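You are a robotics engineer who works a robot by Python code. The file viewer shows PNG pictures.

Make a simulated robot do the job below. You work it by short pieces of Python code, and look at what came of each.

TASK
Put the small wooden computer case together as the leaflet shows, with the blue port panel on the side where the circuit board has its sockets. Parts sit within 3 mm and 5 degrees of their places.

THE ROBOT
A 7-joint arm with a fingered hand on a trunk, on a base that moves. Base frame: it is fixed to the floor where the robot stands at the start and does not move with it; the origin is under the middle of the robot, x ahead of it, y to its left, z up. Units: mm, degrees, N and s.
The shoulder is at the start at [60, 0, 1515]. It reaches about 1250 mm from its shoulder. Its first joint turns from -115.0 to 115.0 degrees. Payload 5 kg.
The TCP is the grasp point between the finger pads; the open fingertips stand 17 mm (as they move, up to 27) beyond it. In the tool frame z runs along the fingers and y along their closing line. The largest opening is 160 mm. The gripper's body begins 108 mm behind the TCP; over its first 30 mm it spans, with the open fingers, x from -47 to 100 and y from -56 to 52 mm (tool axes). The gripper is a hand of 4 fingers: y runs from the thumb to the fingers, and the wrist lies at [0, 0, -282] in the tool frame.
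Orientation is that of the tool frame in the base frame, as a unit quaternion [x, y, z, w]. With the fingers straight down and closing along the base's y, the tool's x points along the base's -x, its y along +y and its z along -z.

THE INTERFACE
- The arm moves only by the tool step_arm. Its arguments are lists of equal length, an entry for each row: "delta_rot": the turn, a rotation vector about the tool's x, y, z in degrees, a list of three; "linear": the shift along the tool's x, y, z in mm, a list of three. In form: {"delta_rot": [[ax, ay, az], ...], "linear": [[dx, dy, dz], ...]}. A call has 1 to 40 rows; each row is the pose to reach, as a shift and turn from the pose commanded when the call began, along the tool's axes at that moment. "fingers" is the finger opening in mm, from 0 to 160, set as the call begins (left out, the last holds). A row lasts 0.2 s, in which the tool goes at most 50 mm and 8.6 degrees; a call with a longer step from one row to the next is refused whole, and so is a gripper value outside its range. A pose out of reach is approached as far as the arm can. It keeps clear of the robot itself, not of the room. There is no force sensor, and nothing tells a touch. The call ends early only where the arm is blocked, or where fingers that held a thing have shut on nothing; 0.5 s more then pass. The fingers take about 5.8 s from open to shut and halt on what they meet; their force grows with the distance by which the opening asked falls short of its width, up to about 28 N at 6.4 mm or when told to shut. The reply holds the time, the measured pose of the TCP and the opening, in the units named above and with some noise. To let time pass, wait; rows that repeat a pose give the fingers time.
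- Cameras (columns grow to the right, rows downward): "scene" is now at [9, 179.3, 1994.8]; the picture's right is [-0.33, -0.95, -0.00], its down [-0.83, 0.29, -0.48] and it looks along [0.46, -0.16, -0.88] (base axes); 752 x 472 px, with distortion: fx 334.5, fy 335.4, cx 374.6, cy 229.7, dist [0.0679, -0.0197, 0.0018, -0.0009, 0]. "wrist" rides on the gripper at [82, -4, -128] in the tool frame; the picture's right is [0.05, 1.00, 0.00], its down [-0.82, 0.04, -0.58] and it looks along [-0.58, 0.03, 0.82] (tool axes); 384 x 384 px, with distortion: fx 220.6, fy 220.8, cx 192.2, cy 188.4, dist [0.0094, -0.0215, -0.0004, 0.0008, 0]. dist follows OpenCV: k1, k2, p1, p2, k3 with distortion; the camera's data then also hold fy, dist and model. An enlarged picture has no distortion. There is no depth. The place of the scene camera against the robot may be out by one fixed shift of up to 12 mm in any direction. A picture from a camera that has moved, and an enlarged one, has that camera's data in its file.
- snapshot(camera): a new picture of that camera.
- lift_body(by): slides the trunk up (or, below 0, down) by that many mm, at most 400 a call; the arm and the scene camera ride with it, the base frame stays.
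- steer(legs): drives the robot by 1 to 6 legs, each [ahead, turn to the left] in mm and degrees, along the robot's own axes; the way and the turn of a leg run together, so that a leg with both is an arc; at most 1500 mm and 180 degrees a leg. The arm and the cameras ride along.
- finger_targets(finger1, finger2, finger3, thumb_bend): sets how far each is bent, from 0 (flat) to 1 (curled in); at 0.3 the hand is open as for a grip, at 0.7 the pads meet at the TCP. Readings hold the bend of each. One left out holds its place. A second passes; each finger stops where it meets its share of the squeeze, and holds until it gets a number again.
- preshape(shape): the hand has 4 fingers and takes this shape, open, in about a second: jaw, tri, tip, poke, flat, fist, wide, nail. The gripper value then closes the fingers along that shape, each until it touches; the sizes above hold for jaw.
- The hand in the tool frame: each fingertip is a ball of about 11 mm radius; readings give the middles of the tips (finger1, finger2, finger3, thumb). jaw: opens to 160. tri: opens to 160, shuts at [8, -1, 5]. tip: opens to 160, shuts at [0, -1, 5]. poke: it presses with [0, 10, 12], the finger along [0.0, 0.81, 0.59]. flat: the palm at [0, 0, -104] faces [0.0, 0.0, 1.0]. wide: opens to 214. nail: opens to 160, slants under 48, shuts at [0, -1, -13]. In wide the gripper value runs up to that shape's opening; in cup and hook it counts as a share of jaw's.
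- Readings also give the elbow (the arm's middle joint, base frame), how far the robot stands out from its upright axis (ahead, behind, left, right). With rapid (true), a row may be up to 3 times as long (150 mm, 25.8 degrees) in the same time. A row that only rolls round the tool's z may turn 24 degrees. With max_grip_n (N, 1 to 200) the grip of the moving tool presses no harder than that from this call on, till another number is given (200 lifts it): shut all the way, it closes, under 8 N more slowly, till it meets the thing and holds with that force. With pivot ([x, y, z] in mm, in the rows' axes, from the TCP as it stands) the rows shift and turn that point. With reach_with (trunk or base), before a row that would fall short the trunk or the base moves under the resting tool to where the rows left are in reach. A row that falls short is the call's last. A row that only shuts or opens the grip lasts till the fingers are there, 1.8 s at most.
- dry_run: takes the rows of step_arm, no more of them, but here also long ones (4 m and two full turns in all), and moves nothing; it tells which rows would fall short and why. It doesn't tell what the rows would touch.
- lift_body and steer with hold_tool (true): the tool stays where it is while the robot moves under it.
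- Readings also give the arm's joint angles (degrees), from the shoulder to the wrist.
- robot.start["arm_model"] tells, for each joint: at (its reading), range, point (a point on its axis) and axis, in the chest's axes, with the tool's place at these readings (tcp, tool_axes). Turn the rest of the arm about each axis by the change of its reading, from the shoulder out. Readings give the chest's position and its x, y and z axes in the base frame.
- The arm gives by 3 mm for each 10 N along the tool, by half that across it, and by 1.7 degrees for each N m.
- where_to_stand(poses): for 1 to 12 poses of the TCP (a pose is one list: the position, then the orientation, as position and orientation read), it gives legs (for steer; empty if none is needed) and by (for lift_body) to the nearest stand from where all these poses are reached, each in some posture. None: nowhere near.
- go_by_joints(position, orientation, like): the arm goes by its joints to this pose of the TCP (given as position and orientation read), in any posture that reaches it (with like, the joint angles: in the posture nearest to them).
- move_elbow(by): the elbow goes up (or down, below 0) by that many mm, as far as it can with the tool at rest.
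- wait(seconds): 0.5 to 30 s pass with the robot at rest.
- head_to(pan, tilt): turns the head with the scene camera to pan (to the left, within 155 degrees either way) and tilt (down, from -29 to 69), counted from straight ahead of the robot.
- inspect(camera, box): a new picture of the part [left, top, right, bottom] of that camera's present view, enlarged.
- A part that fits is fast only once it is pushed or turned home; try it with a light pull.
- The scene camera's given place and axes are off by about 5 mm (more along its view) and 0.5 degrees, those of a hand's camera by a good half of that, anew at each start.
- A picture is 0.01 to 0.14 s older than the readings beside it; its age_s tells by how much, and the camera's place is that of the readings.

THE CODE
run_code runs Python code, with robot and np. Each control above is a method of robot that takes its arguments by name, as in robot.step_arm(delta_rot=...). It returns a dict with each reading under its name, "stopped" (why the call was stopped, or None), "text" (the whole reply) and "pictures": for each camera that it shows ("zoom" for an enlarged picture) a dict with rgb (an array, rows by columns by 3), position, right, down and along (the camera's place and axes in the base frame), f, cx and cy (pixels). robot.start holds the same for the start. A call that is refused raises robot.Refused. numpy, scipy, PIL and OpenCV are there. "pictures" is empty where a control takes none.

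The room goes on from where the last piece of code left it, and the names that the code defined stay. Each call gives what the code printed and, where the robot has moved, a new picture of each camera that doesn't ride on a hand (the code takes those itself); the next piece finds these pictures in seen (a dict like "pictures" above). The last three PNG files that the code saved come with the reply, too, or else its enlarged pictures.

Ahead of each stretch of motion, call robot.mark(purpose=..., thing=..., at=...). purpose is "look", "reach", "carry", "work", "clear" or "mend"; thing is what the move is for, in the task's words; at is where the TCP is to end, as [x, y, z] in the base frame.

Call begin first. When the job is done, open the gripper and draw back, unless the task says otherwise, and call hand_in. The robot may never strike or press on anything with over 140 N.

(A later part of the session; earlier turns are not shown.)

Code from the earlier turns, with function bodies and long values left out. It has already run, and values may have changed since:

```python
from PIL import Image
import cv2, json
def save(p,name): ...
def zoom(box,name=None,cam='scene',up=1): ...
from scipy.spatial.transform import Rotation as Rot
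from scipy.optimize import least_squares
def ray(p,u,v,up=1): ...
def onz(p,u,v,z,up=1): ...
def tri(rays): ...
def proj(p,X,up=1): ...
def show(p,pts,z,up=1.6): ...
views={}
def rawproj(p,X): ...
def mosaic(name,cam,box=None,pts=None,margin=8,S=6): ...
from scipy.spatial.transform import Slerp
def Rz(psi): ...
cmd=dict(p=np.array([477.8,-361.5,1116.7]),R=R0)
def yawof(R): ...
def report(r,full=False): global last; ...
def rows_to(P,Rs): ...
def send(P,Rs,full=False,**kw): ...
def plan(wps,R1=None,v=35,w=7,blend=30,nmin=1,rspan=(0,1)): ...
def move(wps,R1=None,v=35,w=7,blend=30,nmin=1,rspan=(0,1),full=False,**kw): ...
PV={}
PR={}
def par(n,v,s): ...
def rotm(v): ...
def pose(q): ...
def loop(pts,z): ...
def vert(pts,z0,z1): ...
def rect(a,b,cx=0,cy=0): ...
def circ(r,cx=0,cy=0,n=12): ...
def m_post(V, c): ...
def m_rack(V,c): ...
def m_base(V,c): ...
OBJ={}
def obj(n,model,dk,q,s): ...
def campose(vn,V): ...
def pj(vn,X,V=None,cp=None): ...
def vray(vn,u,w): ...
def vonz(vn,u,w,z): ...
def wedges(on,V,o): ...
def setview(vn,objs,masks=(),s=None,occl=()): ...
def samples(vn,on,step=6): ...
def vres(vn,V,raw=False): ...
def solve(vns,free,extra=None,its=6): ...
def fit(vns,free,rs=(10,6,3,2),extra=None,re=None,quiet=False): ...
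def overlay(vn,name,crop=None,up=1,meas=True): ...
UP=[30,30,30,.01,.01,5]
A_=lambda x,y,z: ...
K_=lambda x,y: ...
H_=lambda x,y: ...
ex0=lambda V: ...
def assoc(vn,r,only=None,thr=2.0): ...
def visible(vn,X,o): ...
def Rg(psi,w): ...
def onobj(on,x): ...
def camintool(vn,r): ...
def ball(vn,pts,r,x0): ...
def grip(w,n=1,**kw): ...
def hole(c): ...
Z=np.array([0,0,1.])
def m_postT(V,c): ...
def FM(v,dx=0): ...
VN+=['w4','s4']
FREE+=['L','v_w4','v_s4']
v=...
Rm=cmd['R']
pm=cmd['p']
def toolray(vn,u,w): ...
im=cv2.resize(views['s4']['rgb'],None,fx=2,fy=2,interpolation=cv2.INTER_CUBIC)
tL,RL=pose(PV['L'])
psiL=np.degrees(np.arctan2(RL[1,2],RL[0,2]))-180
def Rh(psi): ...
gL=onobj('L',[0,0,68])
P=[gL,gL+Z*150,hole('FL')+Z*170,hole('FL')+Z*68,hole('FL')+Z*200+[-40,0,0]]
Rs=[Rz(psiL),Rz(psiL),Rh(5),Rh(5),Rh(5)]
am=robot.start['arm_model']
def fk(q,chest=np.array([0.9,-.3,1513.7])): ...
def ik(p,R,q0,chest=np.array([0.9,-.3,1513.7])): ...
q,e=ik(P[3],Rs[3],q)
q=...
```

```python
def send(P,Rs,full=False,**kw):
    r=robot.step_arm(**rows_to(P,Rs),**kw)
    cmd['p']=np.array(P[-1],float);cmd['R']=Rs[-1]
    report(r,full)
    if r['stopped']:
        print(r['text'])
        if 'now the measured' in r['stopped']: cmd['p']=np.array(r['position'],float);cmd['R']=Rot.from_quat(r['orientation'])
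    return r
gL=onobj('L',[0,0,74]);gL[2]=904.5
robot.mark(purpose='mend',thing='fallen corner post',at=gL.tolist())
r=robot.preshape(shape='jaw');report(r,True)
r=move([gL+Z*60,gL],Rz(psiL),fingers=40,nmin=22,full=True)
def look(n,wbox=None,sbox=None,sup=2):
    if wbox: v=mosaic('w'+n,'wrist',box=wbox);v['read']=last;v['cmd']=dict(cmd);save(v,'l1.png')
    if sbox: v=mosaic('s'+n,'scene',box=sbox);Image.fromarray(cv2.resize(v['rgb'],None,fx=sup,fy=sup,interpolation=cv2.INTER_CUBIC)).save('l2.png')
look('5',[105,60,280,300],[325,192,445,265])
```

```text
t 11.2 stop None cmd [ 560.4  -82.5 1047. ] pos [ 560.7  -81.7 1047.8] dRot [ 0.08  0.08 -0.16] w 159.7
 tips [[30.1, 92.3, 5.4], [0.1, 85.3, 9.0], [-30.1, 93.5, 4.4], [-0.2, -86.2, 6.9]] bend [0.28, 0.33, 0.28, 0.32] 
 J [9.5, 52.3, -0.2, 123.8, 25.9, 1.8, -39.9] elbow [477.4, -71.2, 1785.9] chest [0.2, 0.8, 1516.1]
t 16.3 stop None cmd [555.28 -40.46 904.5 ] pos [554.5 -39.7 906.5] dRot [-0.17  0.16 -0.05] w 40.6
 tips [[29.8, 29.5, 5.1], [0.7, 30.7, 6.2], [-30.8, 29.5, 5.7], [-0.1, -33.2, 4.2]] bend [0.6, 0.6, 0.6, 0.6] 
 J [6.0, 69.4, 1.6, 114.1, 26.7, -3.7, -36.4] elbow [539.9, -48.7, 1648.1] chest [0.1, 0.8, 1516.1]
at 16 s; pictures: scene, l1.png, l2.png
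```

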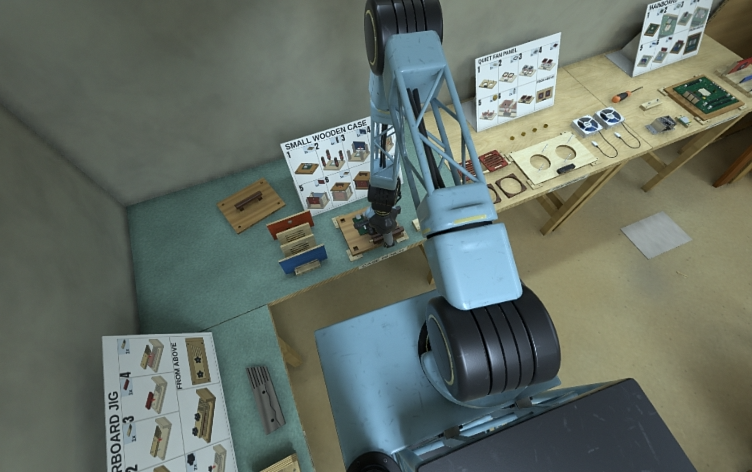

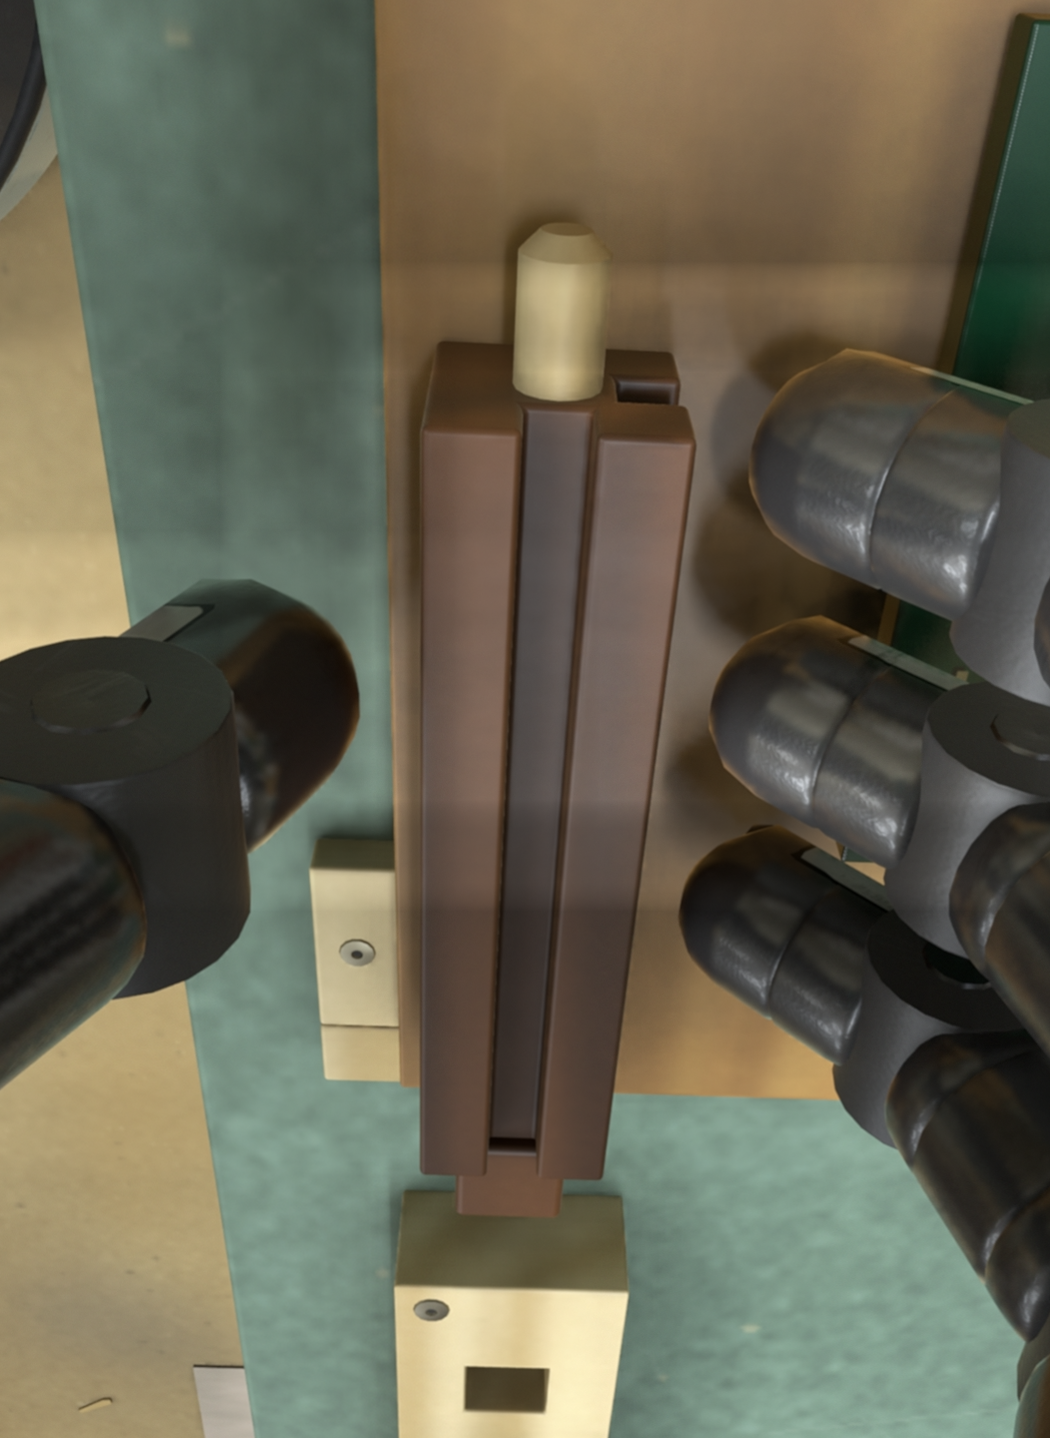

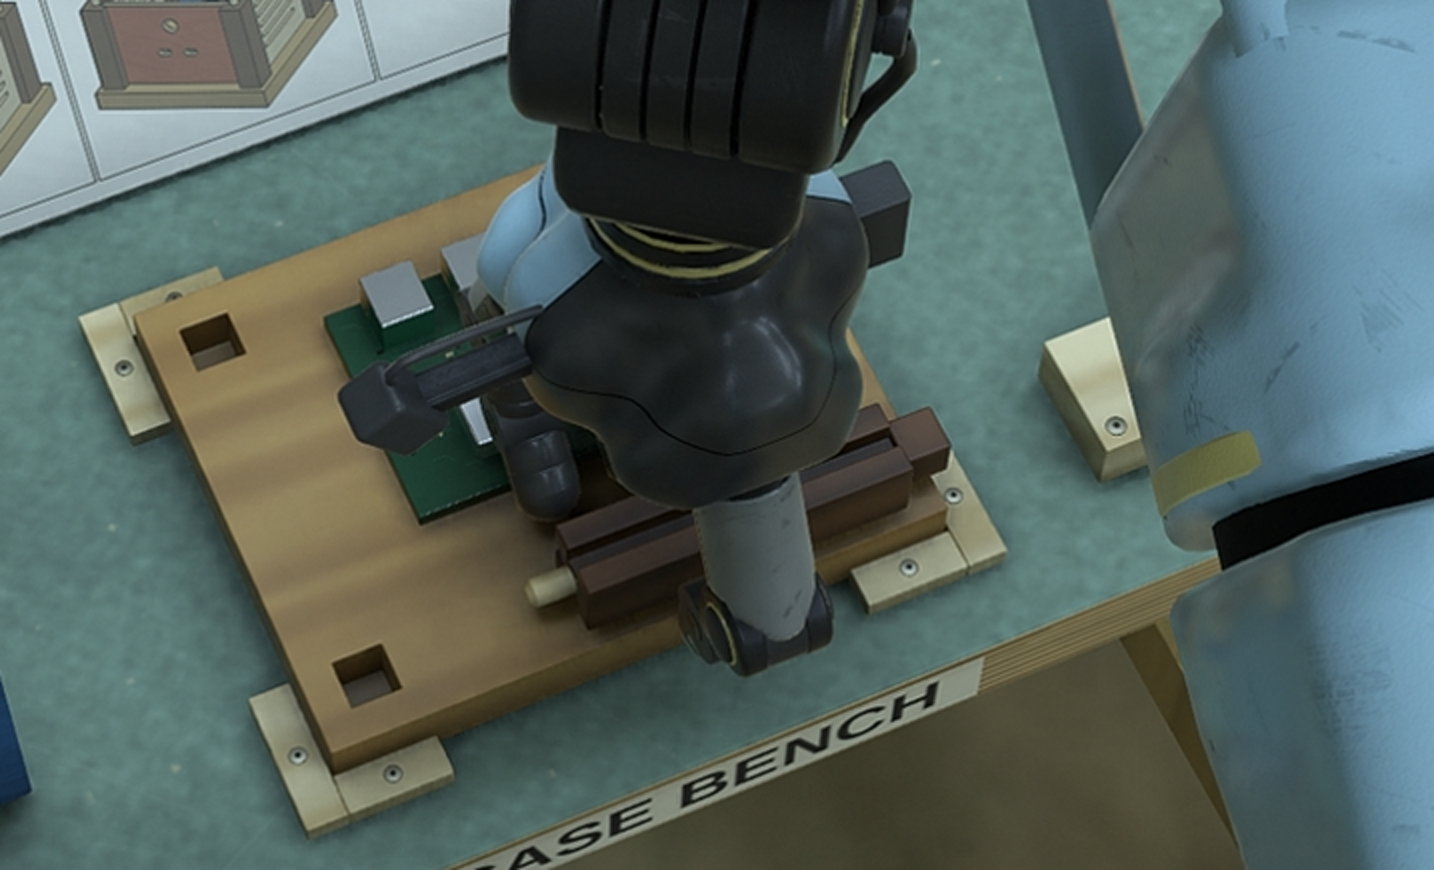

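```python
setview('w5',['base','rack','L'],[[(740,330),(1050,330),(1050,1438),(950,1400),(820,1080),(670,950)]],s=[1,1,1,.15,.15,.15])
fit(['w5'],['v_w5'],(14,10,6,3,2))
v=views['w5'];Rm=Rot.from_quat(last['orientation']);pm=np.array(last['position'])
for pts in ([(750,470),(710,718),(680,908)],[(850,349),(822,615),(775,826)],[(912,369),(851,640),(803,853)]):
    rs=[vray('w5',*p) for p in pts];ex=Rm.apply([1,0,0])
    s=least_squares(lambda x:np.concatenate([np.cross(x+ex*k-o,d) for (o,d),k in zip(rs,(30,0,-30))]),pm)
    print(s.x,s.x[2]-PV['base'][2],Rm.inv().apply(s.x-pm),np.abs(s.fun).max())
camintool('w5',last)
```

```text
v_w5 [ 0.25 -0.17  1.7  -0.05 -0.15 -0.07] +- [0.14 0.14 0.21 0.05 0.06 0.01]
{'w5': (394, 0.67)}
[575.1  -37.95 906.49] 17.809611315252937 [ 0.17 20.67 -0.05] 0.33643088703513513
[584.42 -24.96 903.72] 15.039252038014638 [12.43 30.96  2.66] 1.4088170495818275
[587.65 -24.65 909.22] 20.53793556340338 [12.47 34.2  -2.85] 0.14720111763864452
w5 [  82.44   -3.57 -127.21] [-57.45   2.87  81.8 ] [ 5.05 99.88  0.04]
at 16 s; pictures: none, as the robot has not moved
```

```python
r=grip(0,max_grip_n=12)
look('6',[130,80,255,300])
p=cmd['p'].copy()
robot.mark(purpose='mend',thing='fallen corner post',at=(p+Z*40).tolist())
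r=move([p+Z*40],v=9,full=True)
look('7',[130,80,255,300])
Image.fromarray(np.hstack([views['w6']['rgb'],views['w7']['rgb']])).save('l1.png')
```

```text
t 17.7 stop None cmd [555.28 -40.46 904.5 ] pos [554.5 -39.9 906.4] dRot [-0.09  0.24 -0.05] w 24.1
 tips [[30.8, 22.7, 5.9], [0.0, 22.2, 6.4], [-29.6, 22.2, 5.3], [-0.6, -23.3, 4.1]] bend [0.64, 0.64, 0.64, 0.64] 
 J [6.0, 69.4, 1.5, 114.0, 26.7, -3.5, -36.4] elbow [539.9, -48.7, 1648.1] chest [0.2, 0.9, 1516.1]
t 19.5 stop None cmd [555.28 -40.46 944.5 ] pos [553.6 -40.4 945.1] dRot [-0.09  0.24 -0.05] w 24.0
 tips [[30.8, 22.7, 5.9], [0.0, 22.2, 6.4], [-29.6, 22.2, 5.3], [-0.6, -23.3, 4.1]] bend [0.64, 0.64, 0.64, 0.64] 
 J [5.5, 64.8, 0.8, 117.3, 26.5, -2.0, -36.0] elbow [525.5, -43.6, 1689.8] chest [0.2, 0.8, 1516.1]
at 20 s; pictures: scene, l1.png
```

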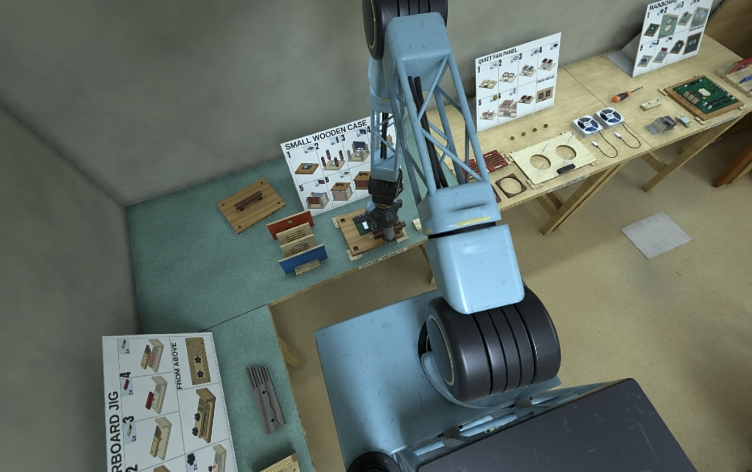

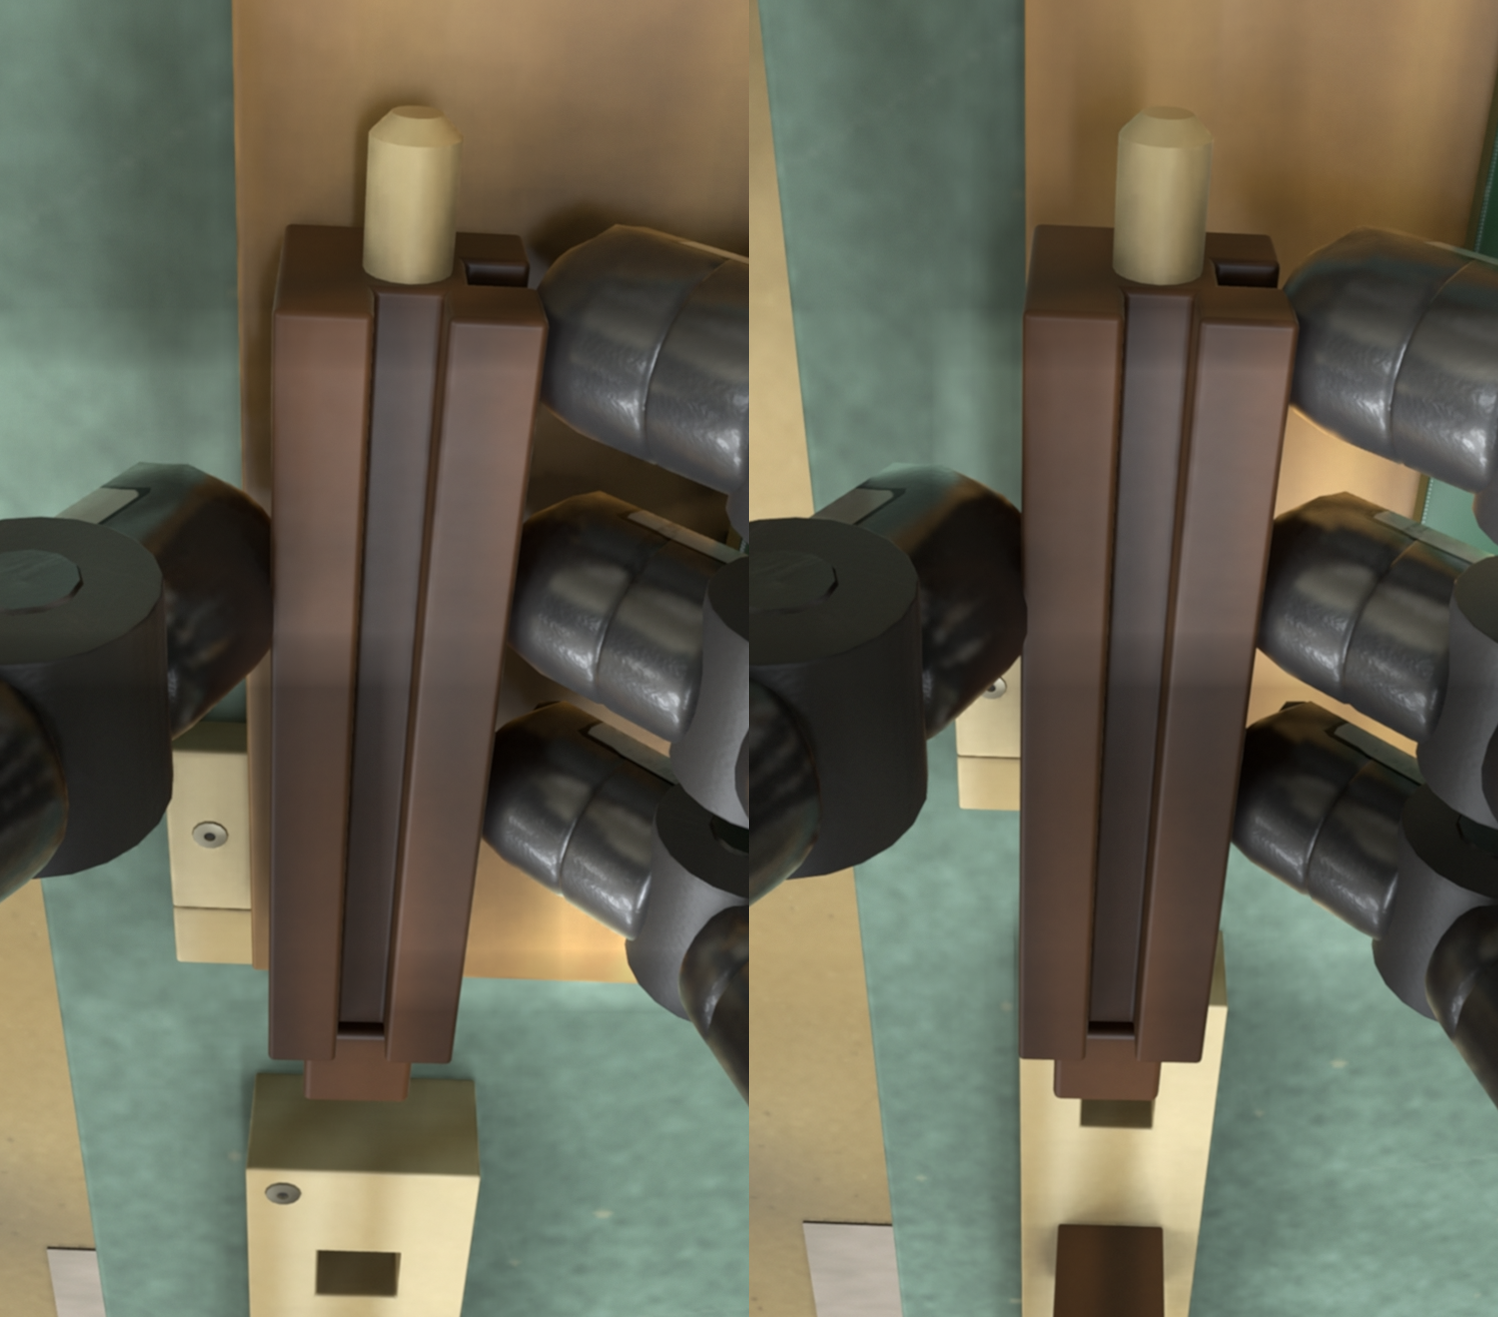

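```python
p=cmd['p'].copy();R1=Rh(5.0)
tgt=hole('FL')+Z*74-R1.apply([0,0,4.5])
P,Rs=plan([p+Z*100,tgt+Z*90,tgt+Z*30],R1,v=25,w=7,blend=45,rspan=(.08,.9))
lowest=min((pp+R.apply([[-90,a,b] for a in(-9,9) for b in (-4,14)]+[[-68,0,-130],[-68,0,-160]]))[:,2].min() for pp,R in zip(P,Rs));print(len(P),lowest)
d=robot.dry_run(**rows_to(P,Rs))['text'];print(d)
assert 'every row is in reach' in d
robot.mark(purpose='carry',thing='first corner post',at=tgt.tolist())
r=send(P,Rs,full=True)
look('8',[100,80,310,384],[290,185,445,300])
```

```text
23 902.6757501550161
every row is in reach
fingertips at the last pose, as now bent (base frame): [[681.0, 53.0, 1023.0], [681.0, 53.0, 993.0], [681.0, 53.0, 963.0], [675.0, 98.0, 993.0]]
t 26.2 stop None cmd [672.58  74.76 992.68] pos [673.4  74.7 990.8] dRot [-0.    0.08 -0.14] w 24.0
 tips [[30.8, 22.7, 5.9], [0.0, 22.2, 6.4], [-29.6, 22.2, 5.3], [-0.6, -23.3, 4.1]] bend [0.64, 0.64, 0.64, 0.64] 
 J [34.8, 106.3, 28.1, 110.2, -42.3, -98.7, 44.8] elbow [455.3, -249.9, 1337.9] chest [-0.6, -0.8, 1514.6]
at 26 s; pictures: scene, l1.png, l2.png
```

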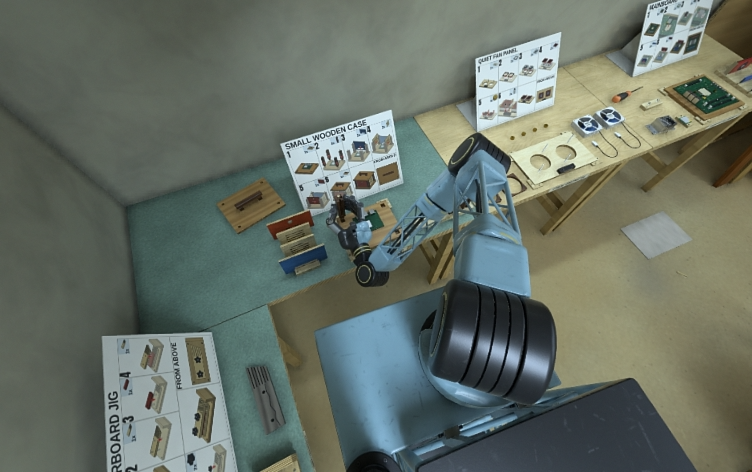

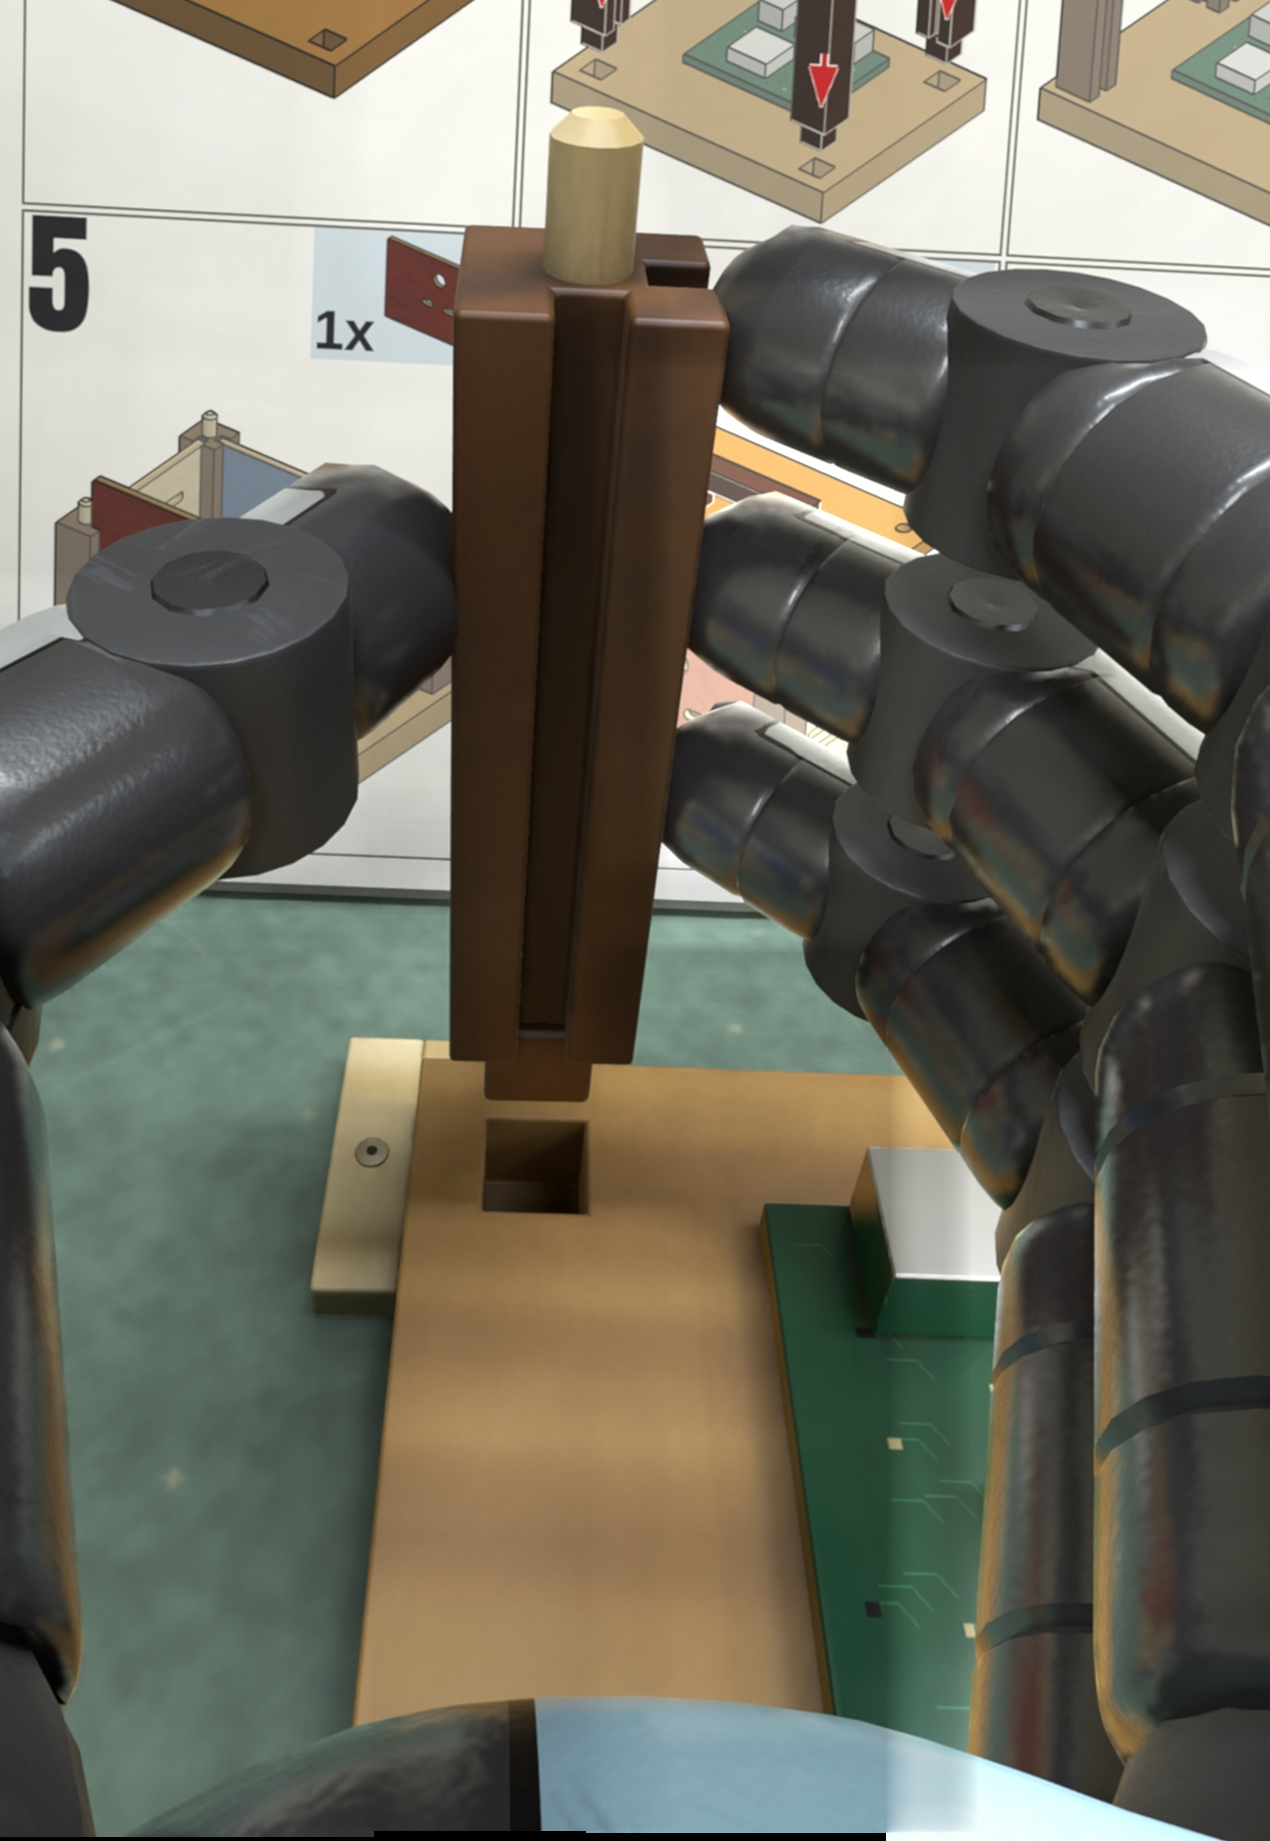

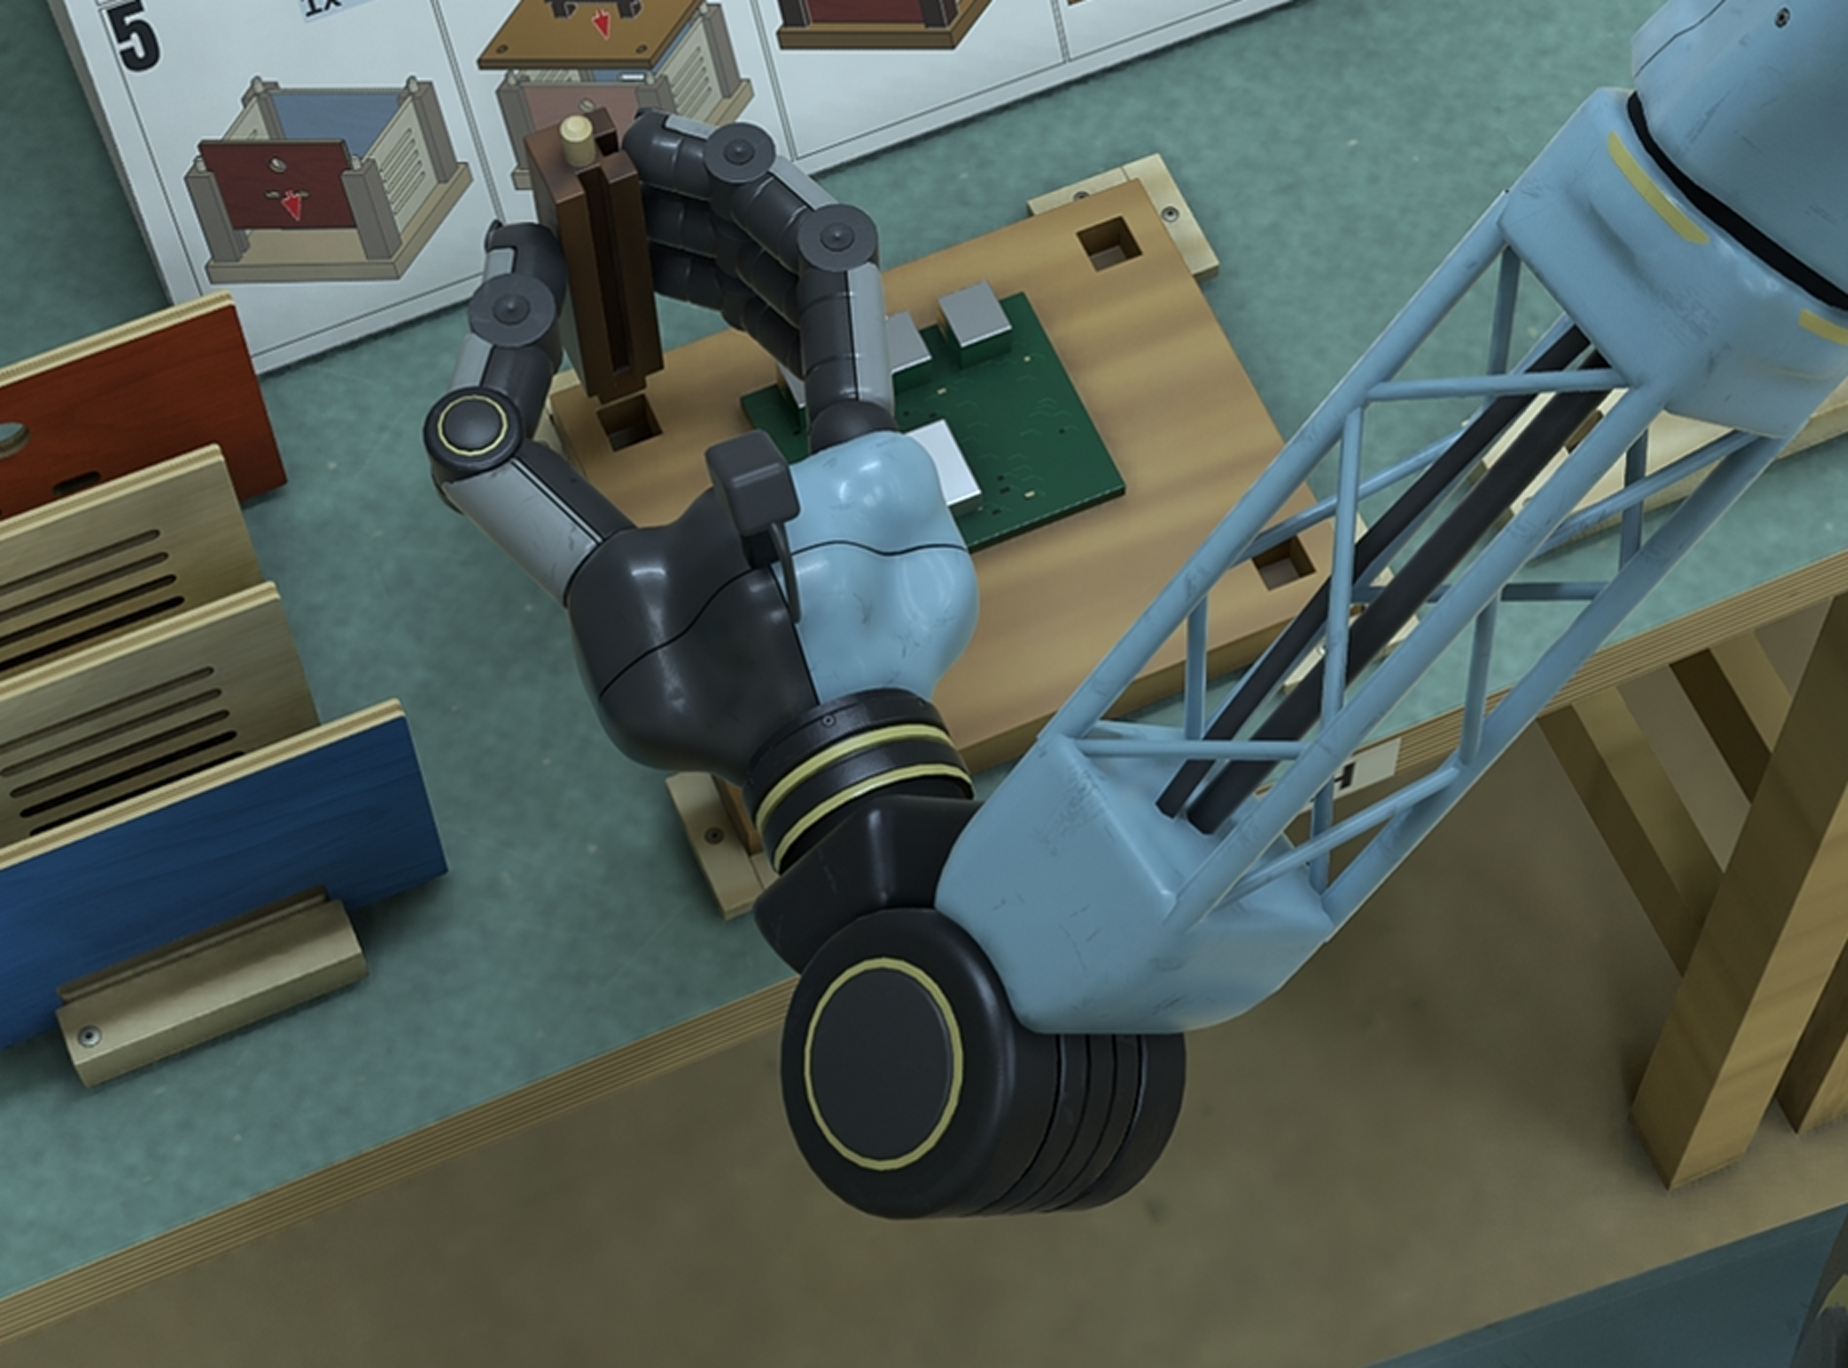

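```python
def local(X,on='base'): t,R=pose(PV[on]);return (np.asarray(X)-t)@R
# extra landmarks: board, chip, sockets, jig
for n,a,b in [('board nr',(500,622),(1530/4,380+438/2)),('chip nr',(601,377),(621/2,380+447/2)),('chip fl',(801,185),(501/2,380+402/2)),('sock',(829,584),(598/2,380+303/2)),('jig',(146,887),(1063/2,380+585/2)),('jig2',(141,686),(1005/2,380+490/2))]:
    if n=='board nr': b=(765/2,380+438/2)
    if n=='jig2': b=(925/2,380+637/2)
    X,e=tri([vray('w4',*a),vray('s4',*b)]);print(n,local(X),np.round(e,2))
zb0=PV['base'][2]
for n,q,h in [('board',[(500,622),(879,635),(1052,12)],4),('chip',[(601,377),(762,386),(801,185),(628,177)],12),('s1',[(829,584),(928,587),(957,488),(855,484)],20),('s2',[(870,419),(976,424),(1008,311),(898,305)],20),('s3',[(917,233),(1031,238),(1068,107),(949,100)],20),('jig',[(146,887),(141,686),(343,891),(746,901),(938,906),(1002,713)],-12)]:
    print(n,[local(vonz('w4',*u,zb0+h))[:2] for u in q])
```

```text
board nr [-23.91 -49.56   6.93] [0.14 0.14]
chip nr [-12.21  -4.7   14.3 ] [0.2 0.2]
chip fl [14.96 24.66 20.32] [0.27 0.27]
sock [ 46.86 -32.4   -0.89] [9.08 9.08]
jig [ -99.75 -119.76  -14.73] [0.27 0.27]
jig2 [-99.18 -71.03 -13.89] [0.07 0.07]
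board [array([-23.38, -50.14]), array([ 56.92, -50.13]), array([56.82, 50.04])]
chip [array([-11.6 ,  -4.72]), array([18.43, -5.01]), array([17.97, 25.  ]), array([-11.94,  24.84])]
s1 [array([ 36.86, -37.03]), array([ 56.51, -36.91]), array([ 56.5 , -19.39]), array([ 37.02, -19.42])]
s2 [array([36.76, -8.71]), array([56.55, -8.78]), array([56.34,  8.72]), array([36.63,  8.82])]
s3 [array([36.79, 19.16]), array([56.62, 19.28]), array([56.38, 36.86]), array([36.54, 36.89])]
jig [array([ -99.47, -118.79]), array([-99.02, -70.38]), array([ -51.39, -118.63]), array([  49.43, -118.78]), array([  98.7 , -118.92]), array([ 98.19, -70.36])]
at 26 s; pictures: none, as the robot has not moved
```

```python
def m_base(V,c):
    a,b,h,hx,hy,s,bx,ba,bb,bh,cx,cy,ca,ch,sx,sa,sb,sp,sh=V['d_base'];o=rect(a,b)
    E=[loop(o,0)]+[loop(rect(s,s,i*hx,j*hy),0) for i in(-1,1) for j in(-1,1)]+[loop(rect(ba,bb,bx),bh),loop(rect(ca,ca,cx,cy),ch)]+[loop(rect(sa,sb,sx,k*sp),sh) for k in(-1,0,1)]
    return np.concatenate(E),[(-a,a,-b,b,-h,0),(bx-ba,bx+ba,-bb,bb,0,bh+1.4),(cx-ca,cx+ca,cy-ca,cy+ca,0,ch+1.4)]+[(sx-sa,sx+sa,k*sp-sb,k*sp+sb,0,sh+1.4) for k in(-1,0,1)]
d0=PV['d_base'].copy()
par('d_base',[85,105,22,65,85,8.5,16.8,40,50,4,3.2,10,15,12,46.7,9.9,8.8,28,20],[1,1,.01,.1,.1,1]+[2]*13);PV['d_base'][:6]=d0
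OBJ['base']=(m_base,'d_base')
def m_jig(V,c):
    a,b,la,lb=V['d_jig'];E=[]
    for i in(-1,1):
        for j in(-1,1):
            E.append(loop([(i*(a-13),j*lb),(i*a,j*lb),(i*a,j*b),(i*la,j*b),(i*la,j*(b-13))],0)[:4])
    return np.concatenate(E),[]
par('d_jig',[99,118.8,50.4,70.4],2);obj('jig',m_jig,'d_jig',PV['base']-[0,0,12,0,0,0],UP)
def held(n,model,dk,src,v0,v1,s=[10,10,10,4,4,6]):
    # carry the pose of src, fixed to the wrist camera, from view v0 to view v1
    o0,A0=campose(v0,PV);o1,A1=campose(v1,PV);t,R=pose(PV[src]);M=A1@A0.T
    obj(n,model,dk,topose(M@(t-o0)+o1,M@R),s)
def topose(t,R):
    z=R[:,2];ax=np.cross(Z,z);s=np.linalg.norm(ax);sw=ax/max(s,1e-12)*np.degrees(np.arctan2(s,z[2]));T=rotm(sw).T@R
    return np.r_[t,sw[:2],np.degrees(np.arctan2(T[1,0],T[0,0]))]
WS=[.9,.9,.9,.1,.1,.1];SS=[.7,.7,.7,.04,.04,.04]
setview('w8',['base','jig','H'],[[(660,720),(1270,300),(1270,1840),(0,1840),(300,1720),(560,1690),(985,1740),(990,1200),(860,1020),(660,850)]],s=WS)
held('H',m_postT,'d_post','L','w5','w8');print(PV['H'])
setview('s8',['base','jig','H'],[np.array(p)/2 for p in ([(420,420),(490,220),(565,225),(555,420),(640,520),(710,490),(710,440),(800,410),(740,335),(660,300),(620,140),(660,100),(880,200),(900,420),(980,560),(975,800),(780,880),(560,700)],[(940,860),(1500,190),(1848,190),(1848,1300),(780,1300)])],s=SS)
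fit(['w8','s8'],['H','v_w8','v_s8'],(16,10,6,3,2))
for v in ('w0','w1','s0','s1','w4','s4','w5'): views[v]['objs']+=['jig']+(['base'] if v=='w0' else [])
cv2.fillPoly(m:=views['w0']['mask'].astype(np.uint8),[np.array([(1229,50),(1100,130),(1130,250),(1150,310),(1000,370),(1010,520),(920,560),(920,600),(1229,600)])],0);views['w0']['mask']=m>0
VN+=['w5','w8','s8'];FREE+=['v_w5','v_w8','v_s8','H','jig','d_jig']
fit(VN,FREE,(5,3,2,2),ex0)
overlay('w8','l1.png',(280,80,1050,1750));overlay('s8','l2.png',(200,30,720,480),2.5)
def rel(on,c):
    t,R=pose(PV[on]);tb,Rb=pose(PV['base'])
    print(on,'tenon tip',(onobj(on,[0,0,-15])-hole(c))@Rb,'shoulder',(t-hole(c))@Rb,'top',(onobj(on,[0,0,110])-hole(c))@Rb,'tilt',PV[on][3:5],'yaw',(PV[on][5]-PV['base'][5]+45)%90-45)
rel('H','FL')
```

```text
[678.35  74.5  915.88  -0.27   0.66 -84.91]
H [671.5   75.46 921.55  -0.42   0.63 -84.4 ] +- [0.16 0.06 0.16 0.07 0.1  0.11]
v_w8 [-3.85  1.54  4.05 -0.24  0.15  0.01] +- [0.33 0.24 0.22 0.07 0.09 0.05]
v_s8 [ 0.19 -0.53 -0.67  0.02 -0.    0.03] +- [0.53 0.53 0.58 0.03 0.02 0.03]
{'w8': (438, 0.4), 's8': (225, 0.39)}
cam_wrist [ 0.47 -0.59 -0.32 -0.09 -0.42  0.18] +- [0.57 0.52 0.99 0.05 0.06 0.08]
cam_scene [ -8.92 -11.05  -0.72   0.19   0.54   0.11] +- [1.23 1.01 1.51 0.04 0.05 0.07]
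d_post [ 12.93 109.68   3.8    6.95   4.56  14.     7.96  15.5 ] +- [0.01 0.1  0.01 0.02 0.01 0.01 0.02 0.06]
d_rack [ 21.92 125.07  21.51] +- [0.03 0.13 0.14]
d_base [ 84.93 104.74  22.    65.09  85.02   8.53  16.78  40.08  50.32   4.52   2.15   9.9   14.44  15.21  46.5    9.81   8.68  28.12  20.02] +- [0.08 0.1  0.01 0.06 0.07 0.02 0.09 0.05 0.06 0.2  0.11 0.05 0.03 0.29 0.1  0.02 0.02 0.03 0.18]
rack [ 580.17 -304.62  887.59   -0.     -0.      4.6 ] +- [0.66 0.54 0.89 0.01 0.01 0.08]
base [621.93 -15.07 887.49  -0.    -0.     4.63] +- [0.71 0.56 0.89 0.01 0.01 0.08]
P1 [ 573.   -214.79  887.77   -0.04   -0.02    4.65] +- [0.65 0.53 0.89 0.04 0.04 0.1 ]
P2 [ 577.94 -274.71  887.71    0.05   -0.05    4.85] +- [0.65 0.53 0.89 0.04 0.04 0.11]
P3 [ 582.93 -334.63  887.63    0.12   -0.1    94.91] +- [0.67 0.54 0.89 0.05 0.05 0.13]
P4 [ 587.72 -394.56  887.57    0.14   -0.05  -85.36] +- [0.69 0.56 0.89 0.05 0.05 0.13]
v_w0 [ 1.16 -0.13  0.73  0.01  0.08 -0.02] +- [0.62 0.77 0.42 0.05 0.05 0.04]
v_w1 [ 0.53 -0.81 -0.4   0.02  0.09 -0.05] +- [0.43 0.43 0.39 0.05 0.05 0.04]
v_s0 [-0.01  0.04  0.01  0.    0.   -0.  ] +- [0.26 0.27 0.26 0.02 0.02 0.02]
v_s1 [-0.04  0.02  0.05 -0.    0.    0.  ] +- [0.26 0.27 0.26 0.02 0.02 0.02]
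v_w2 [ 0.12  0.22 -1.34 -0.05  0.14  0.04] +- [0.42 0.43 0.38 0.05 0.05 0.05]
L [ 562.76 -113.86  900.2   -90.14   -6.45    4.47] +- [0.67 0.54 0.89 0.07 0.13 0.14]
v_w4 [-0.05  1.33 -0.61  0.05  0.02  0.27] +- [0.43 0.44 0.39 0.05 0.05 0.04]
v_s4 [ 0.1  -0.23  0.2   0.02  0.01  0.03] +- [0.73 0.83 0.64 0.04 0.04 0.03]
v_w5 [ 1.17 -1.01 -0.92 -0.3  -0.21  0.02] +- [0.48 0.44 0.44 0.07 0.07 0.05]
v_w8 [-2.52  1.39  2.68  0.08  0.03 -0.13] +- [0.74 0.69 0.75 0.08 0.1  0.08]
v_s8 [ 0.3  -0.17 -0.39  0.01  0.01  0.01] +- [0.54 0.55 0.57 0.03 0.03 0.03]
H [674.23  75.12 920.56   0.28   0.48 -84.5 ] +- [0.8  0.6  0.92 0.08 0.12 0.13]
jig [621.89 -15.03 873.48  -0.    -0.01   4.65] +- [0.72 0.56 0.89 0.01 0.01 0.08]
d_jig [ 99.74 119.6   51.12  71.11] +- [0.09 0.1  0.05 0.07]
{'w0': (1285, 0.31), 'w1': (854, 0.25), 's0': (822, 0.13), 's1': (672, 0.13), 'w2': (502, 0.29), 'w4': (1256, 0.24), 's4': (626, 0.16), 'w5': (538, 0.41), 'w8': (448, 0.51), 's8': (216, 0.15)}
H tenon tip [-5.8   0.74 18.07] shoulder [-5.68  0.65 33.07] top [ -4.8    0.03 143.07] tilt [0.28 0.48] yaw 0.8645544847256872
at 26 s; pictures: l1.png, l2.png
```

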